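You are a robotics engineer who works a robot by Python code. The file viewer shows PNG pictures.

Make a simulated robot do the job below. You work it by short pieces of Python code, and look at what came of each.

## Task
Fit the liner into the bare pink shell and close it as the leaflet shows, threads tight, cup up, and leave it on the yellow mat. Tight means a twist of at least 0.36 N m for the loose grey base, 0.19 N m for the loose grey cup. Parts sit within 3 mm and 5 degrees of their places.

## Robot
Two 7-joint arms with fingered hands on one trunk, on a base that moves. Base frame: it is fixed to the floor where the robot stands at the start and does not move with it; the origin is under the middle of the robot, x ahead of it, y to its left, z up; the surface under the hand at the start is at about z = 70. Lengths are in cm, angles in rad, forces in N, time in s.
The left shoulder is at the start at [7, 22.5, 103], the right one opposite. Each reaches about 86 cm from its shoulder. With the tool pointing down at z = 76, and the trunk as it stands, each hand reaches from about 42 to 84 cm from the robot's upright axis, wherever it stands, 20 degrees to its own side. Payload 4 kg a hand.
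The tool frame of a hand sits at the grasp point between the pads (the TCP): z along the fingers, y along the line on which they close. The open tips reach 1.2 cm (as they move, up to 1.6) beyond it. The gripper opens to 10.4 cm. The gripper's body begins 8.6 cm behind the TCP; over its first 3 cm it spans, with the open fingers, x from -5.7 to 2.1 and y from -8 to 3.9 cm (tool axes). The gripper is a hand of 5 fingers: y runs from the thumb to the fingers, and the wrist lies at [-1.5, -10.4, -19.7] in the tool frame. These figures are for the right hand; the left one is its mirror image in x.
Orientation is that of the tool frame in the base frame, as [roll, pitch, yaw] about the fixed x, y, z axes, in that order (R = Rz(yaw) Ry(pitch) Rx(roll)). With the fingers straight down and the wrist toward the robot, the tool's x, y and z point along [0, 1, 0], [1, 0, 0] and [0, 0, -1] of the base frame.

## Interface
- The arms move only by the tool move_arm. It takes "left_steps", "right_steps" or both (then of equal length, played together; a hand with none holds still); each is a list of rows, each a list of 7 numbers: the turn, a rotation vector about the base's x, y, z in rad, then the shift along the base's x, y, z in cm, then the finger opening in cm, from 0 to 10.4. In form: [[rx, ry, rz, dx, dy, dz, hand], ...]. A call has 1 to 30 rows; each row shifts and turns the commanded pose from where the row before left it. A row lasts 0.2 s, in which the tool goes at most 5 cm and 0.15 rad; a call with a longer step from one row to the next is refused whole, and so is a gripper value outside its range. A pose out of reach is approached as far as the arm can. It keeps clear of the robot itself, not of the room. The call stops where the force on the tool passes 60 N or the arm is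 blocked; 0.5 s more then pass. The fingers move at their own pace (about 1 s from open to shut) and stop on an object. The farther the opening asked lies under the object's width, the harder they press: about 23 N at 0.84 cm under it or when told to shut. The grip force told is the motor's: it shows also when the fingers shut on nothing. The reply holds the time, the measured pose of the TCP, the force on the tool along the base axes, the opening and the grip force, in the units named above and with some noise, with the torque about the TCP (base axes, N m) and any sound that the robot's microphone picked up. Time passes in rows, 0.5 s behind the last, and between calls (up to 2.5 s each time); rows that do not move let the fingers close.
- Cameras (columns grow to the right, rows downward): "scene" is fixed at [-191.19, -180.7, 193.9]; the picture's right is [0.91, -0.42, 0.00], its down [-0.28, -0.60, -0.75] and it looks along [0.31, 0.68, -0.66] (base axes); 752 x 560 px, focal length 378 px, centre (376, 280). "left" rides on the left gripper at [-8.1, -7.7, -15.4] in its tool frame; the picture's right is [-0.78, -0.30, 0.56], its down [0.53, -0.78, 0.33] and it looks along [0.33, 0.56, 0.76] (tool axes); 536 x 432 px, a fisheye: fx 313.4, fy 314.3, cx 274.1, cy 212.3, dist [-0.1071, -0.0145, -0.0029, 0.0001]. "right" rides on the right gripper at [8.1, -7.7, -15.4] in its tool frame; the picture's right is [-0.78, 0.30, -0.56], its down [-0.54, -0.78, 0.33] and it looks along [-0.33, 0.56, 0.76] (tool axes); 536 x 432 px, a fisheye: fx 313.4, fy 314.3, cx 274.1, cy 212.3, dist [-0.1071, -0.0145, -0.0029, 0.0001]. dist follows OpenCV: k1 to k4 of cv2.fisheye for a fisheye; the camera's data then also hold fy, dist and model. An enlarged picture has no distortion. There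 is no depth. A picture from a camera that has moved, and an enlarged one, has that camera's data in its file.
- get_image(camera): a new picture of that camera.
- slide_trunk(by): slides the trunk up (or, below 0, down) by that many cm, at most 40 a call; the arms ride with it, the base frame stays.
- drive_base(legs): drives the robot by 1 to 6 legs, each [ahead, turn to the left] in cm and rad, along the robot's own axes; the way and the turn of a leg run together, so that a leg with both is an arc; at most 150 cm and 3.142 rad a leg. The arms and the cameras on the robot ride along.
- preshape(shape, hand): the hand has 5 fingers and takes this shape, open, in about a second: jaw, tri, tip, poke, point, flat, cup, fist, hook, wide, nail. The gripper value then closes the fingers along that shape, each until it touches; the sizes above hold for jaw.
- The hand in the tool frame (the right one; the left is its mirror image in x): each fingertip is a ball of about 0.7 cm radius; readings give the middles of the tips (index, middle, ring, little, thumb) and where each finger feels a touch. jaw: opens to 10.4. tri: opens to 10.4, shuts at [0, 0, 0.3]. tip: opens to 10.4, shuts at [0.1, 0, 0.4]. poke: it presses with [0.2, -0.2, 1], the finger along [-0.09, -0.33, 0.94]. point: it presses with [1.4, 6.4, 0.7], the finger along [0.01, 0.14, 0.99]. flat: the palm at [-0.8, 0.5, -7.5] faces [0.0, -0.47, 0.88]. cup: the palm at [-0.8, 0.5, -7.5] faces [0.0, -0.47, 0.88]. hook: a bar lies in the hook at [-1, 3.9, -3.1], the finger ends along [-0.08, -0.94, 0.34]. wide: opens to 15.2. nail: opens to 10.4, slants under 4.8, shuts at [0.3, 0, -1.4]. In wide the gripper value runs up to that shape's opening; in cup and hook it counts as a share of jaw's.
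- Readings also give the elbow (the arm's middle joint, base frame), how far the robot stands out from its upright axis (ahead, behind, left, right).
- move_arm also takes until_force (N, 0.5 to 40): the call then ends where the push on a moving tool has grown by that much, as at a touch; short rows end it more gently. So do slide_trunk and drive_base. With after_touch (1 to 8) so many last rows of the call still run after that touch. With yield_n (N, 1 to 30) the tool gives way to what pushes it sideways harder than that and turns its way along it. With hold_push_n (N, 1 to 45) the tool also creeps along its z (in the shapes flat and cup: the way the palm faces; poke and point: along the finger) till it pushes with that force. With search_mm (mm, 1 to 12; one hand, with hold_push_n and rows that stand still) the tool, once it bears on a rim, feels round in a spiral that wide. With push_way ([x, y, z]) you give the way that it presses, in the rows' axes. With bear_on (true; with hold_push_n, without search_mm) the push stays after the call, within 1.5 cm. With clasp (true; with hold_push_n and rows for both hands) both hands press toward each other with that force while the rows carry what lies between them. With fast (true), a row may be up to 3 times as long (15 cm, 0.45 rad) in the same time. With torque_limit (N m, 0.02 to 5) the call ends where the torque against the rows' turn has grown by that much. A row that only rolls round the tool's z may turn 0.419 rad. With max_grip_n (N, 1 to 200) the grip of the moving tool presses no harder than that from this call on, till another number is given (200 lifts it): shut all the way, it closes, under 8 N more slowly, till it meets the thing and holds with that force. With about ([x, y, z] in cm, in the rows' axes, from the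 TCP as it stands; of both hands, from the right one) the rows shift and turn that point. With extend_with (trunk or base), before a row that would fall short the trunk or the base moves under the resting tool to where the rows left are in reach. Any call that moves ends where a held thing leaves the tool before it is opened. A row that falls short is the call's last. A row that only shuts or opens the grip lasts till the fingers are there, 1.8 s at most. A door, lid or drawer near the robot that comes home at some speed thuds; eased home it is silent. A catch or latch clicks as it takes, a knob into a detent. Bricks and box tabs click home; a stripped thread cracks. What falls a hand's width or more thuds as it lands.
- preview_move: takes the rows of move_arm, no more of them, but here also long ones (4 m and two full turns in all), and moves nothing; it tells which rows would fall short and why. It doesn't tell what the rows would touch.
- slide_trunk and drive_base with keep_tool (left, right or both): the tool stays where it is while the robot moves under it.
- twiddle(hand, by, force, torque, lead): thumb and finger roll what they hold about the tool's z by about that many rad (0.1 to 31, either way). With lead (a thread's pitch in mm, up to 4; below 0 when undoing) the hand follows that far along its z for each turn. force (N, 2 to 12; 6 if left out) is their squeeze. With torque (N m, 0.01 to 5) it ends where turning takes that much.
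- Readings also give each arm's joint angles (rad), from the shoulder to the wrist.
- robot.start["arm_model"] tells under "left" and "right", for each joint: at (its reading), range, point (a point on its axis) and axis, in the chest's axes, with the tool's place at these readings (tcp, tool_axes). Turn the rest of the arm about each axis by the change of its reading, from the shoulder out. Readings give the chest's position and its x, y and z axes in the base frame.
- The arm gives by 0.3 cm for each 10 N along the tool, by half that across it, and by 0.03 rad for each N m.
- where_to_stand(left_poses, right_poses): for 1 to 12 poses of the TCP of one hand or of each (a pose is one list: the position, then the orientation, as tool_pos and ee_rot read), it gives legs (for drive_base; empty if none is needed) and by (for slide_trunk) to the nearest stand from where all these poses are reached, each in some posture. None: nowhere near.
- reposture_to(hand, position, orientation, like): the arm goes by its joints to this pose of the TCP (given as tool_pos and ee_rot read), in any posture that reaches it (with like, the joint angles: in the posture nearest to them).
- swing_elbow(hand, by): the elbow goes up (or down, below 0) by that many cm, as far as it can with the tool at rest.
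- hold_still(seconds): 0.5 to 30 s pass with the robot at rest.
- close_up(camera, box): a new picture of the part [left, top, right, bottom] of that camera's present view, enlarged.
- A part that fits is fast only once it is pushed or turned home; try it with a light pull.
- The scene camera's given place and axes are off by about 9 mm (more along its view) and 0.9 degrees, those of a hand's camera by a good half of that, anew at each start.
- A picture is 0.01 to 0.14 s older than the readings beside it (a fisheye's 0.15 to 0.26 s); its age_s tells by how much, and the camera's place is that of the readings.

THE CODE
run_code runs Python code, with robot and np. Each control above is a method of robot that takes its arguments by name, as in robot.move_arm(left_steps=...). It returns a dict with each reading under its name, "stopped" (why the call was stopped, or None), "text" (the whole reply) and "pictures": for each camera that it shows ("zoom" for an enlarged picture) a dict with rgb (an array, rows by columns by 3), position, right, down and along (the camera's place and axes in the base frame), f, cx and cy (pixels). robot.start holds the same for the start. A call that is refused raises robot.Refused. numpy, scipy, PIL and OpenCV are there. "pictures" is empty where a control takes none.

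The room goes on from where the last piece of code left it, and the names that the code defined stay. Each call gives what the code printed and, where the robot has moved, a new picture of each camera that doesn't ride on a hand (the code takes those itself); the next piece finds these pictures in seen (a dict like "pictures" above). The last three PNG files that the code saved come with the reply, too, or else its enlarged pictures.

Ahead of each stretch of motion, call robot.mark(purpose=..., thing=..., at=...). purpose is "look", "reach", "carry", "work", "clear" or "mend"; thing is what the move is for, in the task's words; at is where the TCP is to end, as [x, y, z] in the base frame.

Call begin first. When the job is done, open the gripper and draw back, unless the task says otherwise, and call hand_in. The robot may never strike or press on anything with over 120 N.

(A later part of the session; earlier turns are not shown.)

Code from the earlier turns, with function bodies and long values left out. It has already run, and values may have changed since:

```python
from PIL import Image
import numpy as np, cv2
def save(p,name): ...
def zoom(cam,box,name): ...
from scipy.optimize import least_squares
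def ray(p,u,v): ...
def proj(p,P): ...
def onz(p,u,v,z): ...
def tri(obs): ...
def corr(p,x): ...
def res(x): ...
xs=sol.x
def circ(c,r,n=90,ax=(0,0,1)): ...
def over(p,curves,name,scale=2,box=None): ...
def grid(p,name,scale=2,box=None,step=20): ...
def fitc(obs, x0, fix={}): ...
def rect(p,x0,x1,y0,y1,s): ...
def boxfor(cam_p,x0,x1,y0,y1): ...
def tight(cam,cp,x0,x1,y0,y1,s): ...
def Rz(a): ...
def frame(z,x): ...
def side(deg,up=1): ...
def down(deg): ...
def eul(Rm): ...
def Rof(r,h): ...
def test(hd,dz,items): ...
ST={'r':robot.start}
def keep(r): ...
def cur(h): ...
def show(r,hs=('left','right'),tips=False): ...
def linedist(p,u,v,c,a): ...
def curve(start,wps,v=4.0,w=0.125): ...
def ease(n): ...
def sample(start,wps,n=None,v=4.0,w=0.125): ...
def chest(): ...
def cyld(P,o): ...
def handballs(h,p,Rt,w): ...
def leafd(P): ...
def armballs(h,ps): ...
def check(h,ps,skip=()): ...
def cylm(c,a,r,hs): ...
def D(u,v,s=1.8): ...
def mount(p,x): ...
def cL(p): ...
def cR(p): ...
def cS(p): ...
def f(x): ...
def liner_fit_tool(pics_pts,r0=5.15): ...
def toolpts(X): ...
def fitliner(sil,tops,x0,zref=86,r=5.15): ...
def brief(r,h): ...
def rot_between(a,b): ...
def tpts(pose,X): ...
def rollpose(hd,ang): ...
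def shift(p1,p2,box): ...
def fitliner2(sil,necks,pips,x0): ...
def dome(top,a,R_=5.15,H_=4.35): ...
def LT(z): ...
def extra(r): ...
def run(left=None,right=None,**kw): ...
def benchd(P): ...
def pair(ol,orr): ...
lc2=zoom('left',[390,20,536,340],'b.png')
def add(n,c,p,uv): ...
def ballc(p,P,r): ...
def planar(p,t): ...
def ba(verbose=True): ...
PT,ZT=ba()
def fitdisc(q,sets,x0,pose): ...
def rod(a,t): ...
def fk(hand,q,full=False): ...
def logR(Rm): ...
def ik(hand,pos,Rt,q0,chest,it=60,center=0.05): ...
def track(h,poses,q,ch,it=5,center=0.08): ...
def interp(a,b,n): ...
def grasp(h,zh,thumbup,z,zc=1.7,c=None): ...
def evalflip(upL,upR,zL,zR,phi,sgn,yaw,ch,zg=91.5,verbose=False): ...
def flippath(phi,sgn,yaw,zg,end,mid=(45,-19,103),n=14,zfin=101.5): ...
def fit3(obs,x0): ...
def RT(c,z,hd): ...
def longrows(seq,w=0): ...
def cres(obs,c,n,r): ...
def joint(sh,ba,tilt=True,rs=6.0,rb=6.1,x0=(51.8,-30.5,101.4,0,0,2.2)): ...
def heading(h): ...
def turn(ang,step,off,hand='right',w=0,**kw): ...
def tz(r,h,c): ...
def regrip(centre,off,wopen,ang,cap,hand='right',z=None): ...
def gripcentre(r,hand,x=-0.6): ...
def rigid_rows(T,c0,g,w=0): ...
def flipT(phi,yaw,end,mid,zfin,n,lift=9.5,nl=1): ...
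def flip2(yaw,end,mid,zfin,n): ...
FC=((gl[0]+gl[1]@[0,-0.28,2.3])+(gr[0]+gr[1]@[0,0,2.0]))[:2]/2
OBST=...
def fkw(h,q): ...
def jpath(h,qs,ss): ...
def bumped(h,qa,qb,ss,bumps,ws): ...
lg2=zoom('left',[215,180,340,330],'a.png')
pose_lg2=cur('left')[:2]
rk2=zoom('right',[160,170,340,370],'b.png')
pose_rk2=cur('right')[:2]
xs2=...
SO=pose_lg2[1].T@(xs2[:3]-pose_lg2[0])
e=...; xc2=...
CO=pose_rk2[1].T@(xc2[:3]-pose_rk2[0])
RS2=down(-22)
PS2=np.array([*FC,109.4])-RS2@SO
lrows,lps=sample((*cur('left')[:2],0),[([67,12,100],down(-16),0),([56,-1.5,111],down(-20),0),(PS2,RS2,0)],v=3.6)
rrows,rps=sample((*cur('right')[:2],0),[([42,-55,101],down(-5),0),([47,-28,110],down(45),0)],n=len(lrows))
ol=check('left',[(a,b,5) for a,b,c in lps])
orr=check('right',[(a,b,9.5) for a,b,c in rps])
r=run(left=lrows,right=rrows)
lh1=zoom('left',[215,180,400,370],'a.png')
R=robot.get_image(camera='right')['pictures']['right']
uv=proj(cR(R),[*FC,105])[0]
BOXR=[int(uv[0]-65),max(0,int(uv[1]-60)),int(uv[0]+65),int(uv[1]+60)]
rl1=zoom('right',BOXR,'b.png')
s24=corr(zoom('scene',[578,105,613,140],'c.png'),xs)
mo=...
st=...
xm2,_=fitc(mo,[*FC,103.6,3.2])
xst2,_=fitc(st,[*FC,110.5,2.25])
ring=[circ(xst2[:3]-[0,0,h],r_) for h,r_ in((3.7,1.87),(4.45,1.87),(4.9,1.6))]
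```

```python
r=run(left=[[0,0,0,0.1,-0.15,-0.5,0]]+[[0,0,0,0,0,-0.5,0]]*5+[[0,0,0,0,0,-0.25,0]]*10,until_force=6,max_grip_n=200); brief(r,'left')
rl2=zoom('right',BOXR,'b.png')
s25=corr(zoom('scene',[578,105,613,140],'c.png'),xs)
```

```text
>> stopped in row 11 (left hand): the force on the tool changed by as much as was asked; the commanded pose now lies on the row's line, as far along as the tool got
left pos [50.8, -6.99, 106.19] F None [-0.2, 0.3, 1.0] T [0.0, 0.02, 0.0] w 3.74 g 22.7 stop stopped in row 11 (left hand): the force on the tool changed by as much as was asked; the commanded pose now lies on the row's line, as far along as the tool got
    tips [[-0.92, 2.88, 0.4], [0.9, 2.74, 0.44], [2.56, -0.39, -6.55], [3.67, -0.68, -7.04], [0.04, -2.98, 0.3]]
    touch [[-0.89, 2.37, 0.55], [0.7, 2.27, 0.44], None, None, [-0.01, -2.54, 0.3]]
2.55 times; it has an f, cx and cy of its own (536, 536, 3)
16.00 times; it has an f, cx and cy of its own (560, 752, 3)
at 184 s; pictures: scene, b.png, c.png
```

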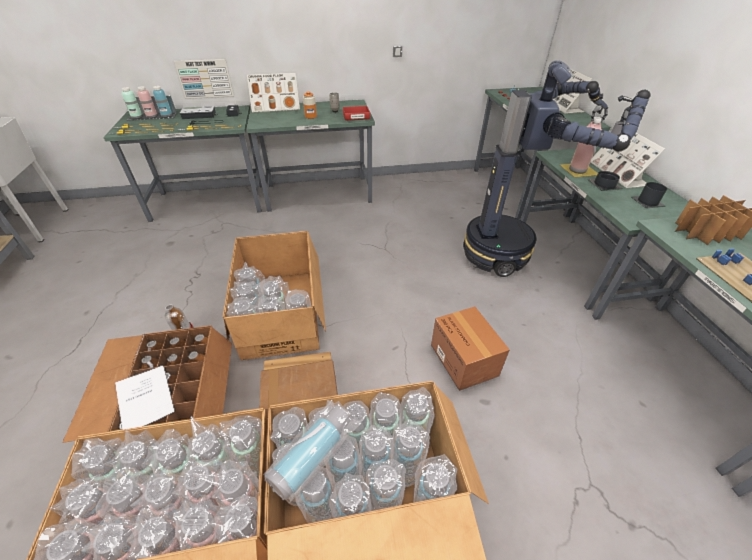

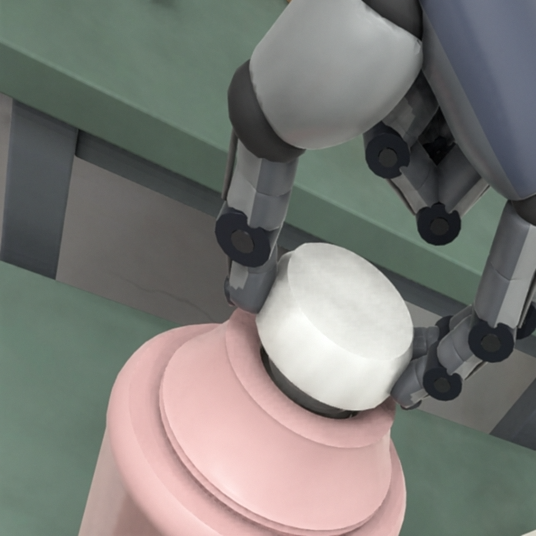

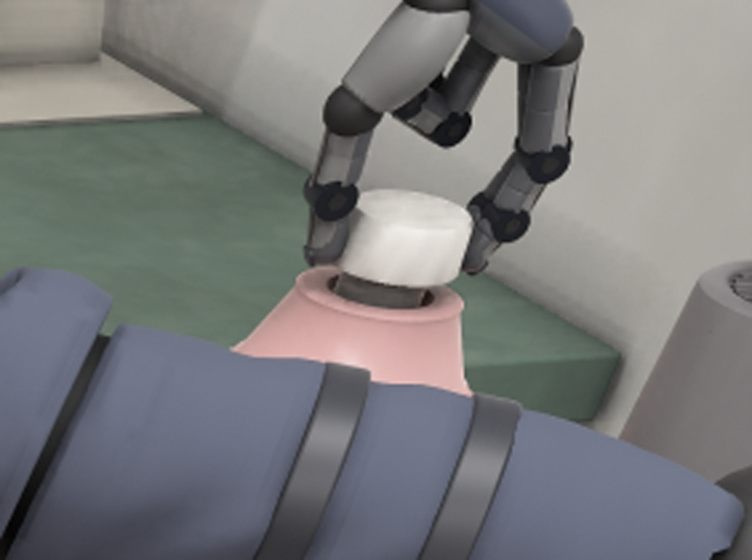

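```python
robot.mark(purpose='work',thing='stopper',at=[50.8,-7.0,104.8])
r=run(left=[[0,0,0,0,0,-0.2,0]]*12,until_force=20); brief(r,'left')
rl3=zoom('right',BOXR,'b.png')
s26=corr(zoom('scene',[578,105,613,140],'c.png'),xs)
```

```text
>> stopped in row 8 (left hand): the force on the tool changed by as much as was asked; the commanded pose now lies on the row's line, as far along as the tool got
left pos [50.8, -6.91, 106.12] F None [-0.3, -0.1, 4.3] T [0.04, 0.06, -0.02] w 3.81 g 22.8 stop stopped in row 8 (left hand): the force on the tool changed by as much as was asked; the commanded pose now lies on the row's line, as far along as the tool got
    tips [[-0.92, 2.88, 0.4], [0.9, 2.74, 0.44], [2.56, -0.39, -6.55], [3.67, -0.68, -7.04], [-0.19, -2.88, 0.29]]
    touch [[-0.91, 2.44, 0.48], [0.72, 2.27, 0.44], None, None, [-0.09, -2.43, 0.32]]
2.55 times; it has an f, cx and cy of its own (536, 536, 3)
16.00 times; it has an f, cx and cy of its own (560, 752, 3)
at 186 s; pictures: scene, b.png, c.png
```

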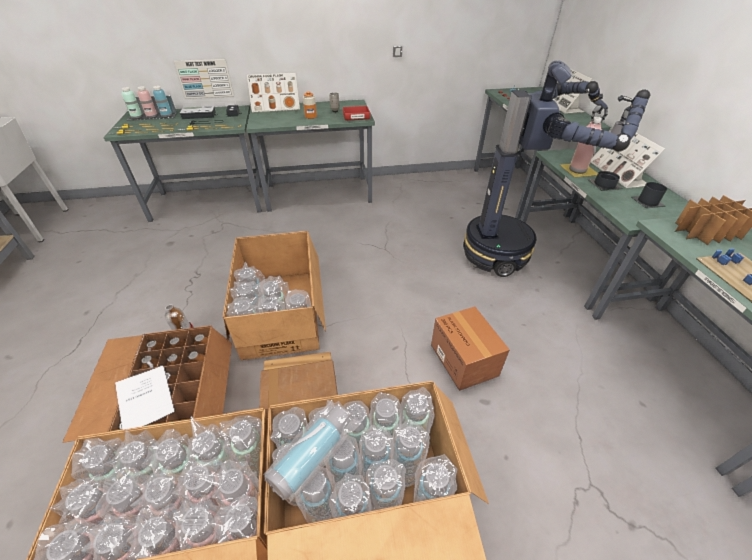

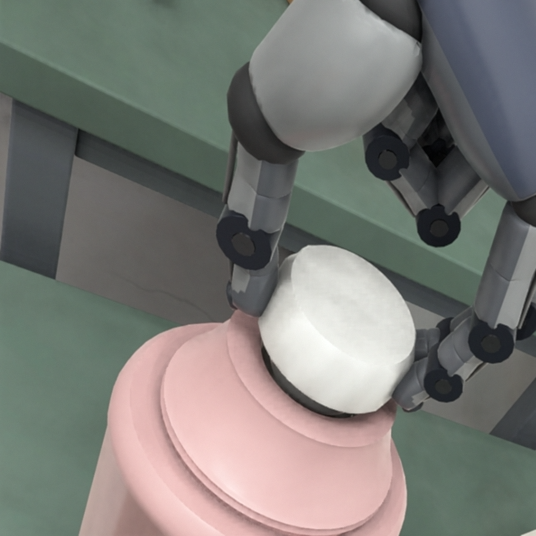

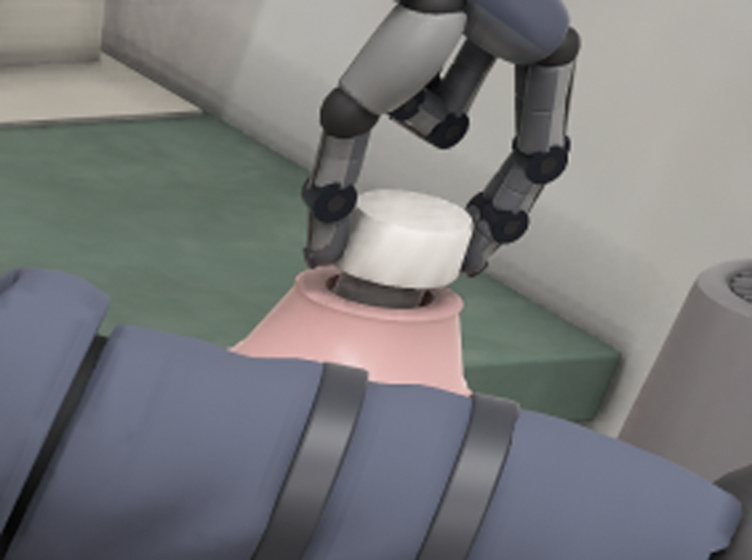

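```python
TL=PT['TL']; BL=PT['BL']; ex=(PT['C']-TL); ex[2]=0; ex/=np.linalg.norm(ex); ey=(BL-TL)/np.linalg.norm(BL-TL)
R=cR(robot.get_image(camera='right')['pictures']['right']); save(R,'r.png')
L=cL(robot.get_image(camera='left')['pictures']['left']); save(L,'l.png')
def tight2(cam,cp,cf,x0,x1,y0,y1,s):
    b=boxfor(cp,x0,x1,y0,y1); z=cf(robot.close_up(camera=cam,box=b)['pictures']['zoom']); print(b,z['f']); return rect(z,x0,x1,y0,y1,s)
a=tight2('left',L,cL,12,20,20,30,90); b=rect(cL(lc2),12,20,20,30,90)
Image.fromarray(np.hstack([a,b])).save('a.png')
```

```text
[305, 161, 374, 229] 1999.5
at 186 s; pictures: r.png, l.png, a.png
```

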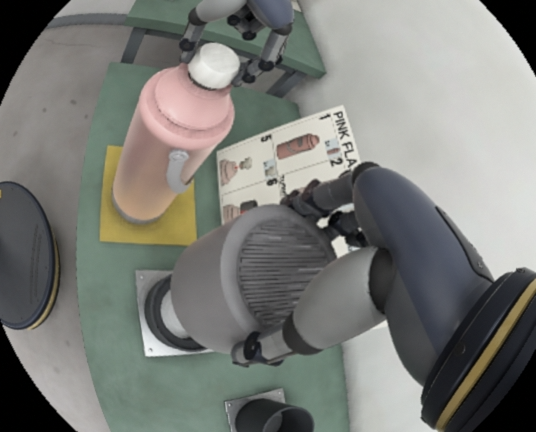

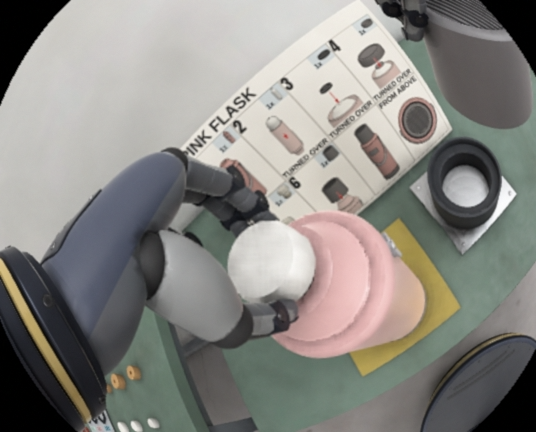

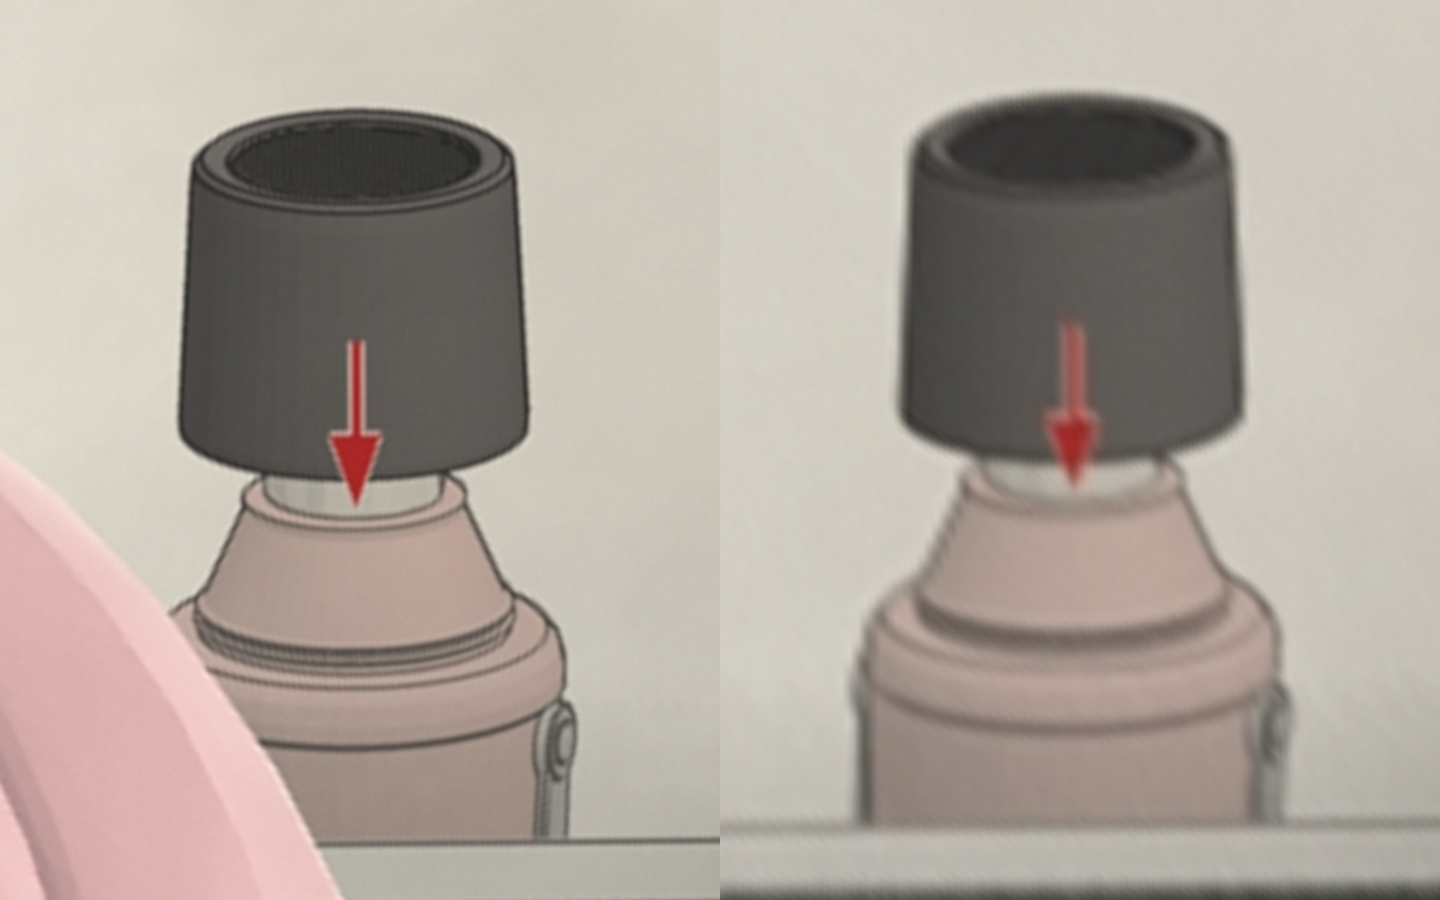

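```python
grid(lh1,'a.png',6,box=[230,155,335,315],step=10)
grid(rl1,'b.png',7,box=[250,310,385,430],step=10)
lh2=zoom('left',[220,200,340,330],'c.png'); grid(lh2,'c.png',1.8,step=40)
```

```text
3.81 times; it has an f, cx and cy of its own (536, 536, 3)
at 186 s; pictures: a.png, b.png, c.png
```

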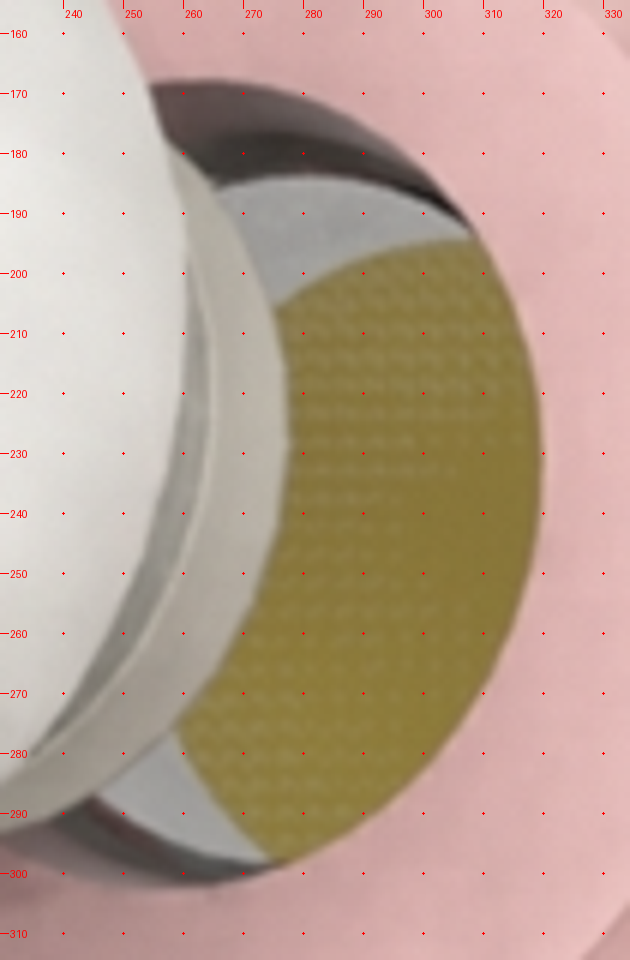

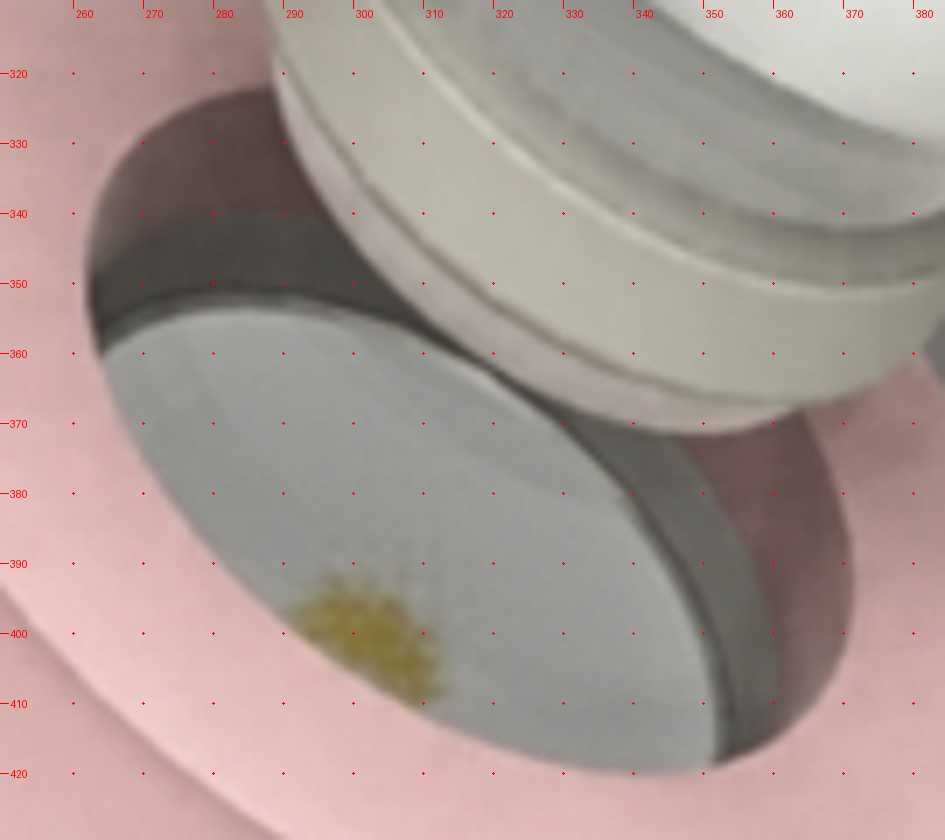

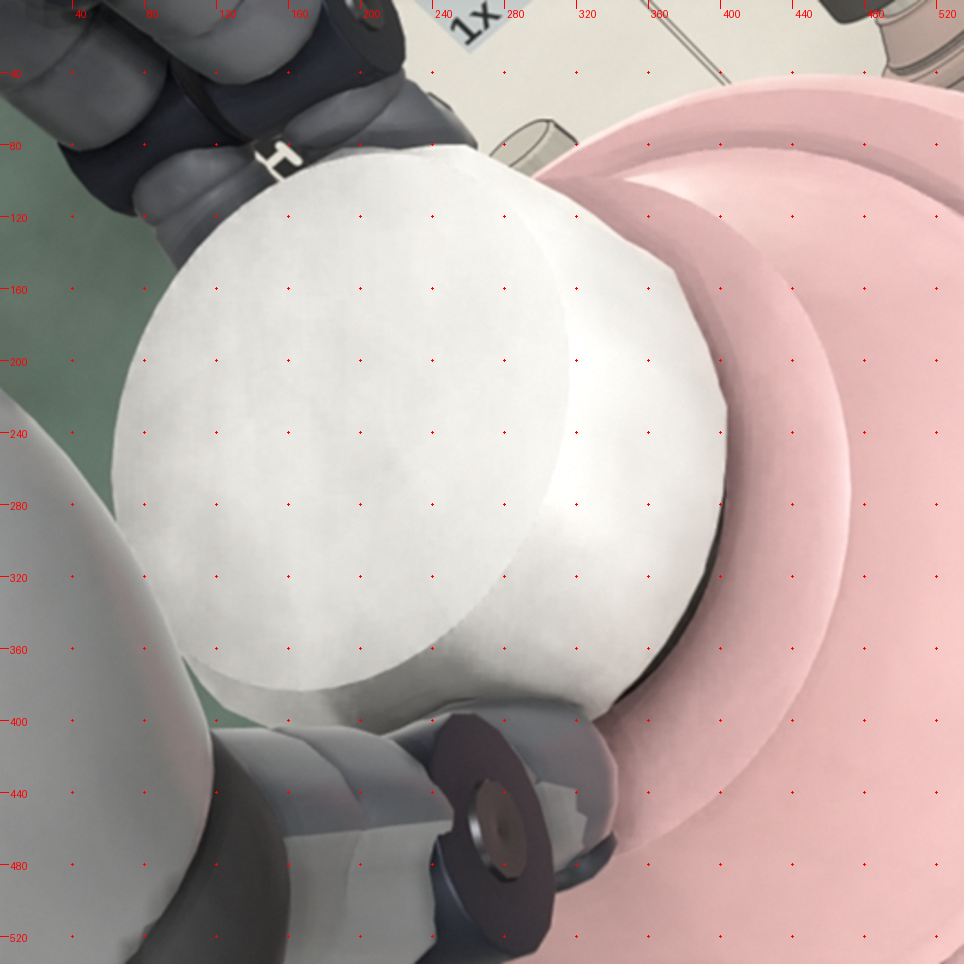

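```python
for h in ('left','right'):
    p,R,w=cur(h); print(h,np.round(p,2),np.round(R,3).tolist(),w)
print(ST['r']['text'])
```

```text
left [ 50.8   -6.91 106.12] [[0.37, 0.929, 0.0], [0.929, -0.37, -0.003], [-0.003, 0.002, -1.0]] 3.81
right [ 46.72 -28.23 110.09] [[-0.706, 0.708, -0.003], [0.708, 0.706, 0.002], [0.004, -0.001, -1.0]] 9.27
time: 186.1
left_tool_pos: [50.8, -6.91, 106.12]
left_ee_rot: [3.14, 0.003, 1.192]
left_wrist_force: [-0.3, -0.1, 4.3]
left_wrist_torque: [0.04, 0.06, -0.02]
left_width: 3.81
left_grasp_force: 22.8
left_shape: tri
left_fingertips: [[-0.92, 2.88, 0.4], [0.9, 2.74, 0.44], [2.56, -0.39, -6.55], [3.67, -0.68, -7.04], [-0.19, -2.88, 0.29]]
left_touch: [[-0.91, 2.44, 0.48], [0.72, 2.27, 0.44], -, -, [-0.09, -2.43, 0.32]]
left_joint angles: [1.67, 0.719, -1.274, 2.087, -1.962, 1.689, -1.862]
left_elbow: [46.19, 27.92, 116.78]
right_tool_pos: [46.72, -28.23, 110.09]
right_ee_rot: [-3.141, -0.004, 2.355]
right_wrist_force: [0.0, 0.4, 0.2]
right_wrist_torque: [0.0, -0.02, 0.0]
right_width: 9.27
right_grasp_force: 12.8
right_shape: wide
right_fingertips: [[0.56, 5.33, 0.41], [-1.1, 5.04, 0.47], [-2.83, 4.57, 0.1], [-4.19, 4.92, -1.5], [0.07, -5.46, 0.3]]
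right_touch: [[0.51, 4.31, -0.88], [-1.02, 4.47, 0.38], [-2.65, 4.09, 0.05], -, [0.04, -4.72, -0.79]]
right_joint angles: [1.452, 0.571, -0.876, 1.621, 1.59, -1.566, -0.138]
right_elbow: [18.91, -49.38, 111.61]
left joints allow a turn about the tool's z of: [0.873, -5.411]
trunk travel left (down, up): [-63.3, 30.7]
robot x, y, heading: [0.18, -0.03, -0.371]
stands out: [60.6, 27.0, 49.9, 47.2]
chest position: [-0.02, 0.14, 113.78]
chest axes: [[0.9308, -0.3655, 0.0007], [0.3655, 0.9308, 0.0004], [-0.0008, -0.0001, 1.0]]
stopped in row 8 (left hand): the force on the tool changed by as much as was asked; the commanded pose now lies on the row's line, as far along as the tool got
at 186 s; pictures: none, as the robot has not moved
```

```python
print(BOXR)
zr=zoom('right',BOXR,'zr.png')
r=robot.get_image(camera='left'); save(r['pictures']['left'],'l.png')
r=robot.get_image(camera='right'); save(r['pictures']['right'],'r.png')
```

```text
[143, 8, 273, 128]
2.55 times; it has an f, cx and cy of its own (536, 536, 3)
at 186 s; pictures: zr.png, l.png, r.png
```

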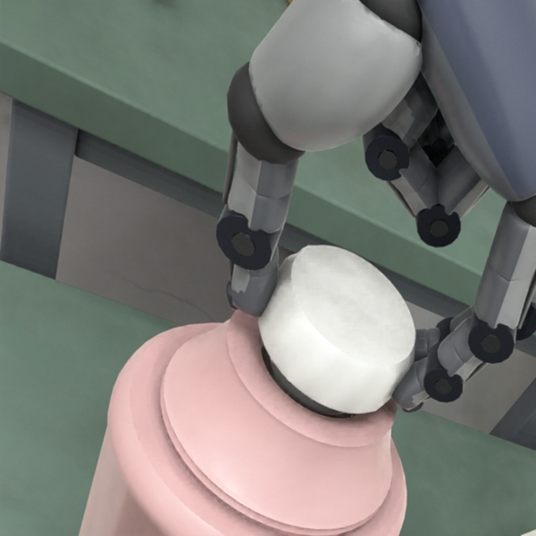

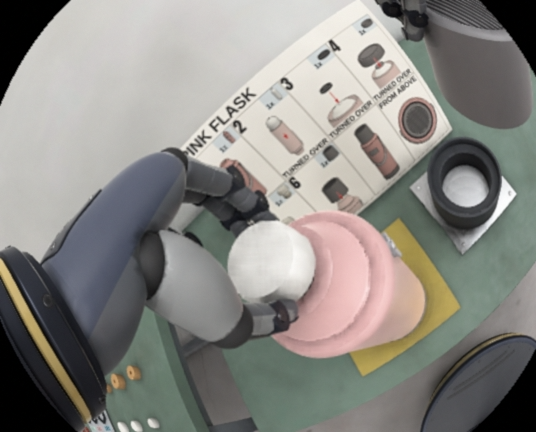

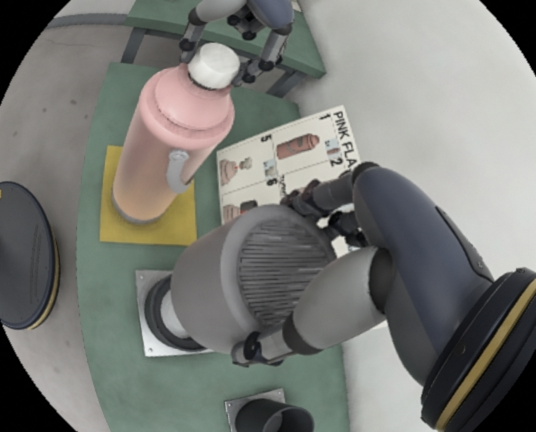

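```python
import os,glob
print(os.getcwd()); print(sorted(glob.glob('*.png'),key=os.path.getmtime))
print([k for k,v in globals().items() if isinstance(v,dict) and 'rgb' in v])
z5=zoom('right',[205,140,300,235],'z5.png')
zl=zoom('left',[215,195,345,325],'zl.png')
```

```text
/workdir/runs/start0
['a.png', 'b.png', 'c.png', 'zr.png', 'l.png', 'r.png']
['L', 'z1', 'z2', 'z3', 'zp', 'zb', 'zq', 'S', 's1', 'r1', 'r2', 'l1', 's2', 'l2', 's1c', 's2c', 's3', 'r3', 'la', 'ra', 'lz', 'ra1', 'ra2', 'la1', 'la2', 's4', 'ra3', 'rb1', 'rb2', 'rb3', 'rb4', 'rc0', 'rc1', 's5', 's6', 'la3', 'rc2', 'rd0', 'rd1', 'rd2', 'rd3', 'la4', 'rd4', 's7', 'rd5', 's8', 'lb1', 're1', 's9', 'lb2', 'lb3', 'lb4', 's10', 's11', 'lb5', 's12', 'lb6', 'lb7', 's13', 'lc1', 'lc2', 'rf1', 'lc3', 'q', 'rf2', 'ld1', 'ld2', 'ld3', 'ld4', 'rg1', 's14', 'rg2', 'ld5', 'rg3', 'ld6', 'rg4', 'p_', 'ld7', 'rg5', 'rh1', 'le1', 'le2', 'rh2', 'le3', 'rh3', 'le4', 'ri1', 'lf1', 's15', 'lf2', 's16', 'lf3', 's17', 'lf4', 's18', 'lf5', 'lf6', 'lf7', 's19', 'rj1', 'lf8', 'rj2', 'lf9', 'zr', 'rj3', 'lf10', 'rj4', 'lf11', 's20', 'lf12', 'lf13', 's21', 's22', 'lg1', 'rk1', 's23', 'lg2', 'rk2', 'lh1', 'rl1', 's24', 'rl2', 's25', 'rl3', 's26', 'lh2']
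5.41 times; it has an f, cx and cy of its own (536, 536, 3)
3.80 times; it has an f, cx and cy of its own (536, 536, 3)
at 186 s; pictures: z5.png, zl.png
```

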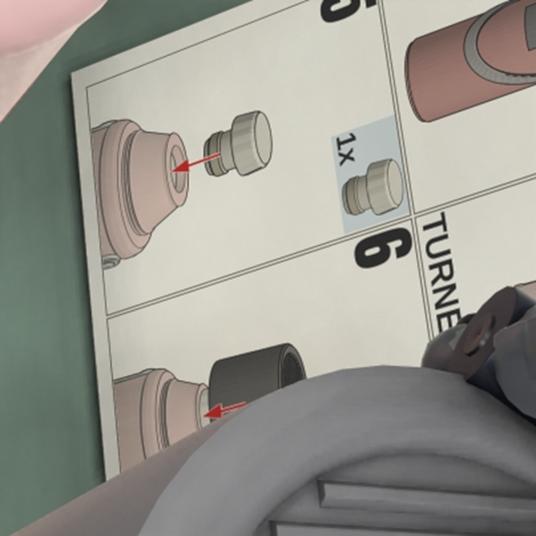

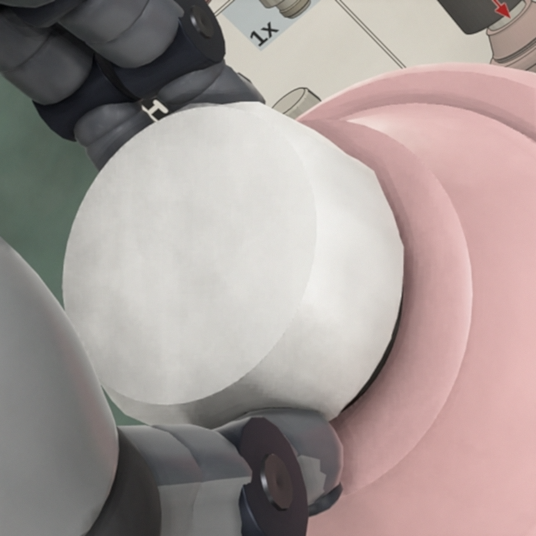

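```python
A=cL(lh1);B=cR(rl1);C2=cL(lh2)
neckL=[(266,186),(281,183.5),(295,186),(308,193),(245,287),(260,296),(275,299)]
neckR=[(264,361),(275,355),(287,353.5),(305,357),(320,364),(340,382),(349,398),(352,415)]
moL=[(255,169),(264,167.7),(290,175),(310,196),(320,230),(310,272),(280,297),(260,302.5)]
moR=[(262,348),(270,329),(287,322),(270,375),(295,402),(320,416),(345,420),(365,411),(371.5,393)]
for nm,a,b in (('mouth',moL,moR),('neck',neckL,neckR)):
    x,res=fitc([(A,*q) for q in a]+[(B,*q) for q in b],[50.8,-6.9,103,2]); print(nm,np.round(x,2),np.abs(res).max().round(2))
    for z in (103.55,103,102.5,102):
        xa,ra_=fitc([(A,*q) for q in a],[50.8,-6.9,z,2],{2:z}); xb,rb_=fitc([(B,*q) for q in b],[50.8,-6.9,z,2],{2:z})
        print('   ',z,np.round(xa,2),np.round(xb,2))
grid(lh1,'a.png',scale=3.5,box=[170,110,400,360]); grid(rl1,'b.png',scale=3.5,box=[200,260,440,480]); save(lg2,'c.png')
```

```text
mouth [ 50.62  -7.46 104.41   2.07] 0.13
    103.55 [ 50.93  -7.3  103.55   2.14] [ 51.31  -6.67 103.55   2.15]
    103 [ 51.2   -7.18 103.     2.19] [ 51.69  -6.15 103.     2.21]
    102.5 [ 51.45  -7.07 102.5    2.24] [ 52.04  -5.69 102.5    2.25]
    102 [ 51.7   -6.96 102.     2.3 ] [ 52.39  -5.22 102.     2.3 ]
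neck [ 50.75  -7.38 103.01   1.85] 0.12
    103.55 [ 50.29  -7.58 103.55   1.8 ] [ 50.46  -7.84 103.55   1.77]
    103 [ 50.55  -7.46 103.     1.84] [ 50.82  -7.35 103.     1.82]
    102.5 [ 50.78  -7.36 102.5    1.89] [ 51.15  -6.91 102.5    1.86]
    102 [ 51.02  -7.26 102.     1.93] [ 51.48  -6.47 102.     1.9 ]
at 186 s; pictures: a.png, b.png, c.png
```

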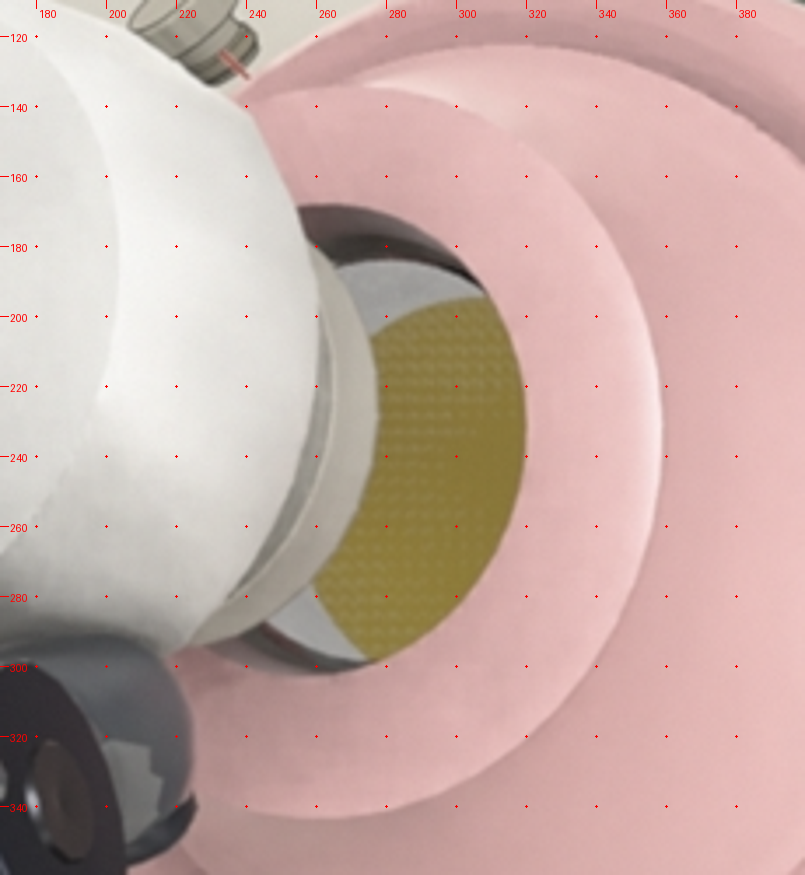

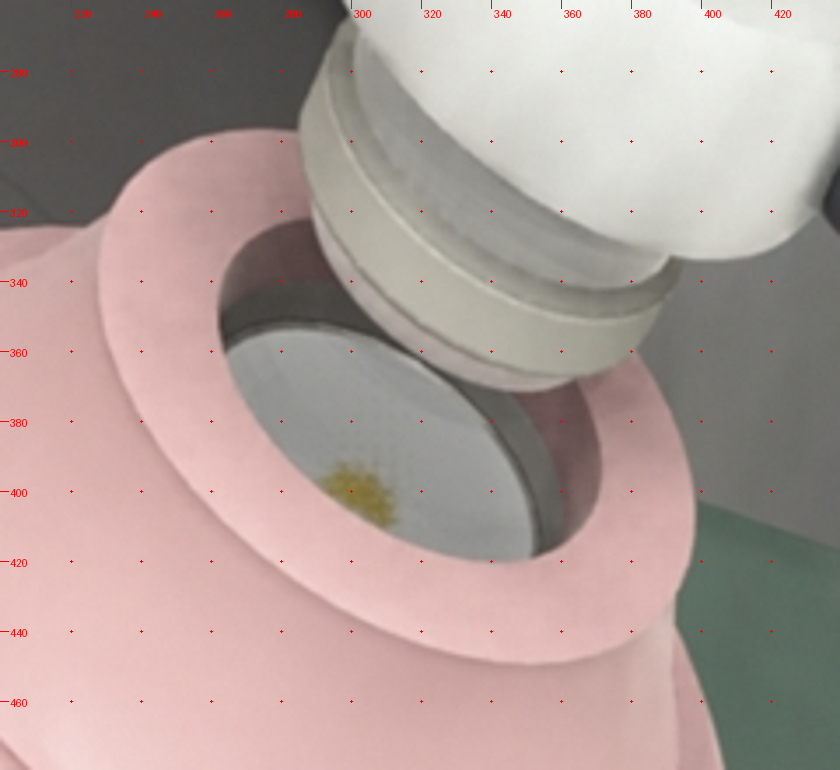

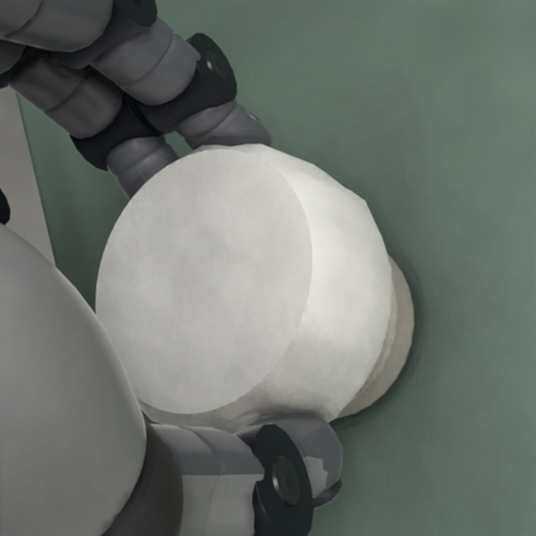

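```python
rm1=zoom('right',[178,36,248,106],'a.png')
lm1=zoom('left',[222,205,348,331],'b.png')
grid(rm1,'a.png',scale=1.9,step=40); grid(lm1,'b.png',scale=1.9,step=40)
grid(rl2,'c.png',scale=3.0,box=[200,220,460,480])
```

```text
4.98 times; it has an f, cx and cy of its own (536, 536, 3)
3.89 times; it has an f, cx and cy of its own (536, 536, 3)
at 186 s; pictures: a.png, b.png, c.png
```

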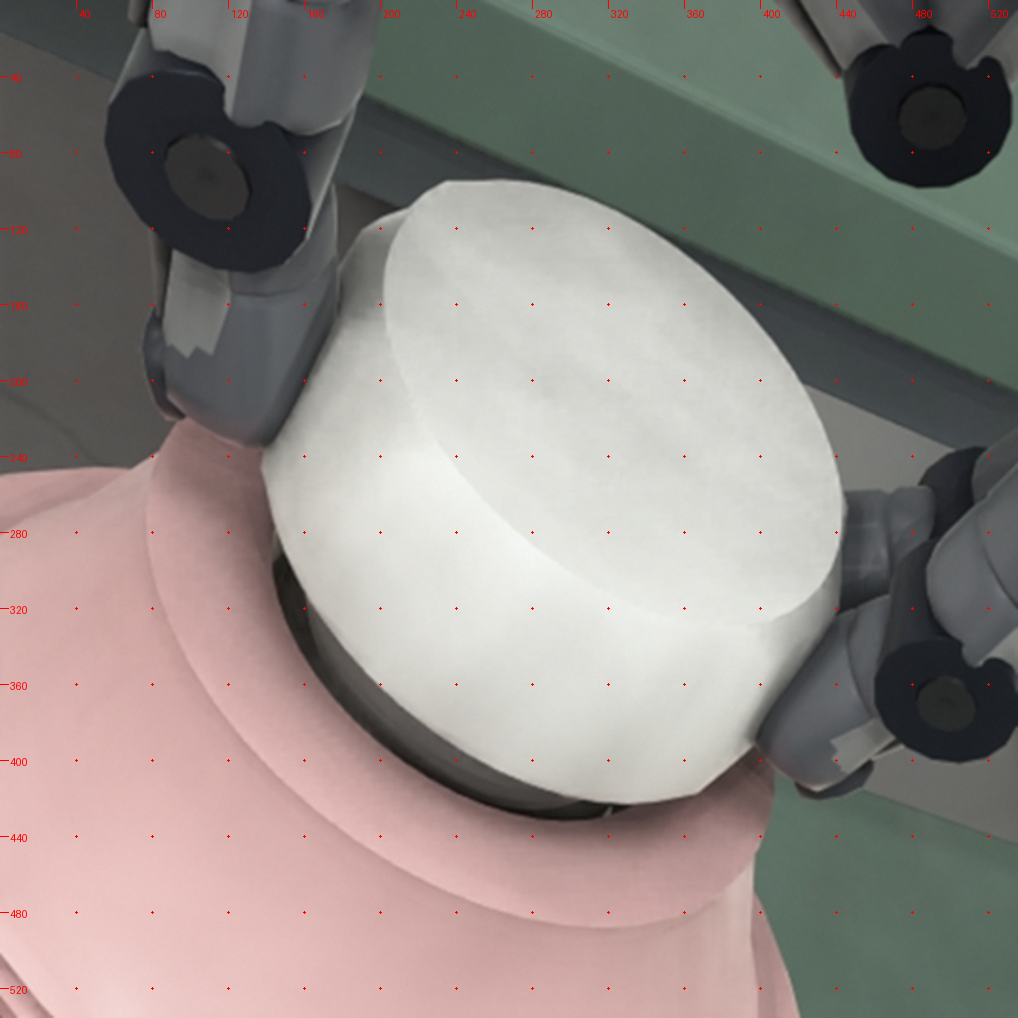

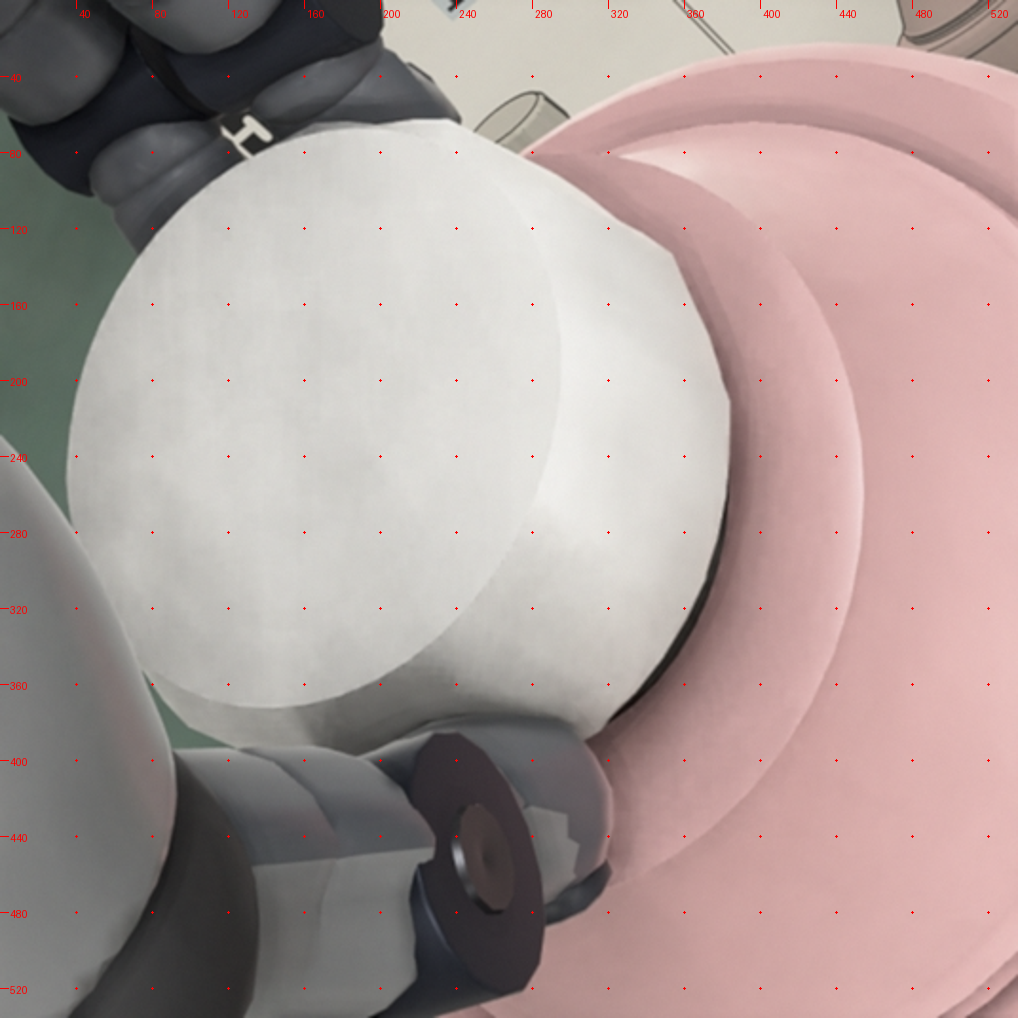

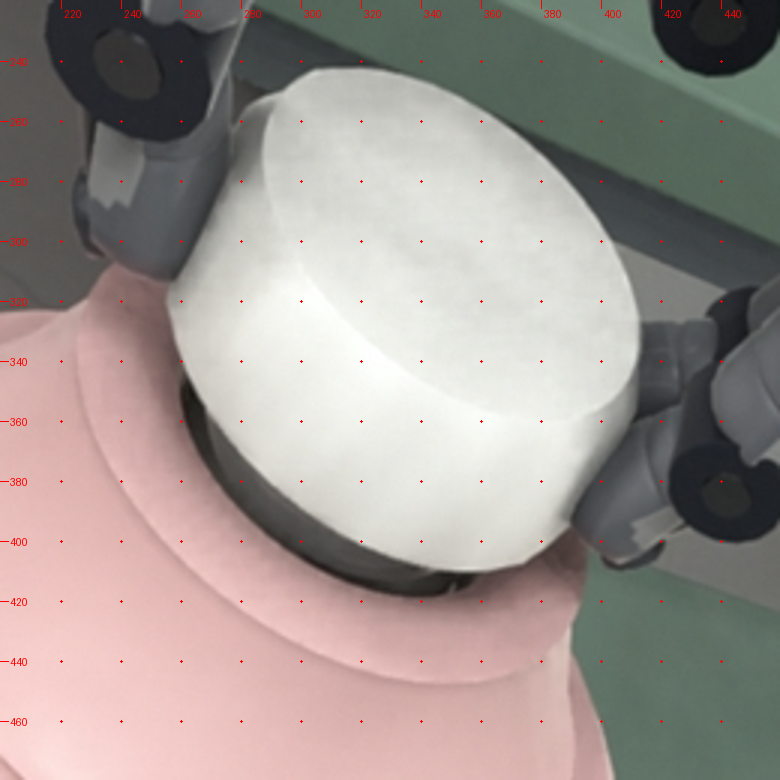

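```python
R_=cR(rm1);L_=cL(lm1)
d=lambda P,cam:[(cam,*D(u,v,1.9)) for u,v in P]
top=[d([(447,182),(500,180),(560,189),(620,214),(690,262),(750,322),(803,388),(833,455),(844,510),(838,560),(815,600),(765,623),(700,621),(620,597),(540,548),(460,466),(410,385),(387,320),(386,265),(405,215)],R_),
     d([(140,252),(100,325),(75,405),(67,480),(75,530),(150,668),(210,700),(270,708),(340,697),(410,660),(480,590),(530,510),(556,420),(560,340),(545,255),(500,180),(420,135),(350,133),(270,152),(200,193)],L_)]
mo=[d([(180,420),(158,455),(147,510),(155,590),(190,668),(250,750),(330,820),(420,875),(520,915),(600,927),(680,915),(740,875),(770,820)],R_),
    d([(540,153),(620,157),(700,187),(770,238),(820,310),(852,400),(863,490),(852,580),(820,670),(770,752),(700,832),(620,883)],L_)]
mi=[d([(273,565),(285,625),(320,685),(380,745),(450,793),(520,815),(570,820),(620,812)],R_),d([(729,500),(724,550),(705,610),(670,668),(620,715)],L_)]
hb=[d([(265,465),(280,540),(310,605),(380,690),(470,755),(560,793),(630,803),(700,793)],R_),d([(672,252),(708,330),(730,402),(728,480),(710,570),(665,655),(600,732)],L_)]
def f(x):
    M=x[:3]; T=M+x[3:6]; nS=np.array([x[6],x[7],1]); nS/=np.linalg.norm(nS); nM=np.array([x[8],x[9],1]); rt,ro,ri,rb,hh=x[10:15]; o=[]
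    for i in (0,1):
        b=x[15:18]*(1 if i==0 else -1)
        o+=cres(top[i],T+b,nS,rt)+cres(mo[i],M+b,nM,ro)+cres(mi[i],M+b,nM,ri)+cres(hb[i],T-nS*hh+b,nS,rb)
    return o+list(x[15:18]*0.03)+list(x[8:10]*1.0)
s=least_squares(f,np.r_[50.8,-6.9,103.55,0,0,3.4,0,0,0,0,2.1,3.1,2.1,2.3,2.0,0,0,0]); x=s.x
print('mouth',x[:3].round(2),'top rel',x[3:6].round(3),'tilt S',np.degrees(x[6:8]).round(2),'tilt M',np.degrees(x[8:10]).round(2),'radii',x[10:15].round(2),'bias',x[15:].round(2),'res',np.abs(s.fun).max().round(3),np.std(s.fun).round(3))
cov=np.linalg.inv(s.jac.T@s.jac)*np.var(s.fun); print(np.sqrt(np.diag(cov)).round(3))
for dep in (2.0,3.4,4.4): print(dep,(x[3:5]-x[6:8]*dep-x[8:10]*(x[5]-dep)).round(3))
```

```text
mouth [ 46.7  -11.04 110.05] top rel [ 0.02 -0.14  2.3 ] tilt S [ 1.59 -2.68] tilt M [-0.08  0.03] radii [1.56 2.23 1.42 1.77 1.49] bias [-0.68 -2.47  0.78] res 0.074 0.014
[0.59 0.59 0.91 0.01 0.02 0.16 0.01 0.   0.01 0.01 0.11 0.15 0.1  0.12
 0.1  0.11 0.37 0.11]
2.0 [-0.03 -0.05]
3.4 [-0.07  0.02]
4.4 [-0.1   0.07]
at 186 s; pictures: none, as the robot has not moved
```

```python
def f2(x): return f(x)+[(x[2]-103.7)*1.0]+list(x[15:18]*0.1)
s=least_squares(f2,np.r_[50.8,-6.9,103.55,0,0,3.4,0,0,0,0,2.1,3.1,2.1,2.3,2.0,0,0,0]); x=s.x
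print('mouth',x[:3].round(2),'top rel',x[3:6].round(3),'tilt S',np.degrees(x[6:8]).round(2),'tilt M',np.degrees(x[8:10]).round(2),'radii',x[10:15].round(2),'bias',x[15:].round(2),'res',np.abs(s.fun).max().round(3),np.std(s.fun).round(3))
cov=np.linalg.inv(s.jac.T@s.jac)*np.var(s.fun); print(np.sqrt(np.diag(cov)).round(3))
for dep in (2.0,3.4,4.4): print(dep,(x[3:5]-x[6:8]*dep-x[8:10]*(x[5]-dep)).round(3))
def f3(x): return f2(x)+list(x[6:8]*100)
s=least_squares(f3,x); x3=s.x; print('no tilt: top rel',x3[3:6].round(3),np.degrees(x3[8:10]).round(2),np.std(s.fun).round(3), x3[10:15].round(2))
def f4(x): return f2(x)[:-6]+[(x[2]-103.7)*1.0]+list(x[15:18]*0.1)+list(x[8:10]*0.05)
s=least_squares(f4,x); x4=s.x; print('free: top rel',x4[3:6].round(3),np.degrees(x4[6:10]).round(2),np.std(s.fun).round(3), x4[10:15].round(2))
for dep in (2.0,3.4,4.4): print(dep,(x4[3:5]-x4[6:8]*dep-x4[8:10]*(x4[5]-dep)).round(3))
```

```text
mouth [ 50.83  -6.96 103.7 ] top rel [ 0.03 -0.21  3.39] tilt S [ 1.59 -2.67] tilt M [-0.04  0.11] radii [2.29 3.28 2.09 2.61 2.19] bias [0.12 0.09 0.03] res 0.054 0.017
[0.02 0.02 0.02 0.02 0.02 0.03 0.   0.   0.01 0.01 0.01 0.01 0.01 0.02
 0.03 0.01 0.01 0.02]
2.0 [-0.02 -0.12]
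3.4 [-0.06 -0.05]
4.4 [-0.09 -0.  ]
no tilt: top rel [ 0.05 -0.17  3.37] [0.06 0.43] 0.031 [2.3  3.27 2.08 2.59 2.22]
free: top rel [ 0.03 -0.21  3.39] [ 1.59 -2.67 -0.03  0.13] 0.017 [2.29 3.28 2.09 2.61 2.19]
2.0 [-0.02 -0.12]
3.4 [-0.06 -0.05]
4.4 [-0.09 -0.  ]
at 186 s; pictures: none, as the robot has not moved
```

```python
for i,nm in ((0,'R'),(1,'L')):
    def g(x):
        n=[x[3],x[4],1]; return cres(top[i],x[:3],n,2.29)
    s=least_squares(g,[50.8,-7.1,107.1,0,0]); print(nm,'top',s.x[:3].round(2),np.degrees(s.x[3:5]).round(2),np.std(s.fun).round(3))
    def g(x):
        n=[x[3],x[4],1]; return cres(mo[i],x[:3],n,3.28)+cres(mi[i],x[:3],n,2.09)
    s=least_squares(g,[50.8,-7.1,103.7,0,0]); print(nm,'mouth',s.x[:3].round(2),np.degrees(s.x[3:5]).round(2),np.std(s.fun).round(3))
grid(lg2,'a.png',scale=1.9,step=40); grid(lh1,'b.png',scale=1.9,step=40); grid(rl1,'c.png',scale=3.0,box=[200,150,500,480])
```

```text
R top [ 50.93  -7.16 107.2 ] [ 2.23 -2.4 ] 0.011
R mouth [ 50.94  -6.88 103.75] [-0.27  0.17] 0.012
L top [ 50.76  -7.26 107.03] [ 1.08 -3.81] 0.016
L mouth [ 50.72  -7.07 103.64] [1.07 0.66] 0.017
at 186 s; pictures: a.png, b.png, c.png
```

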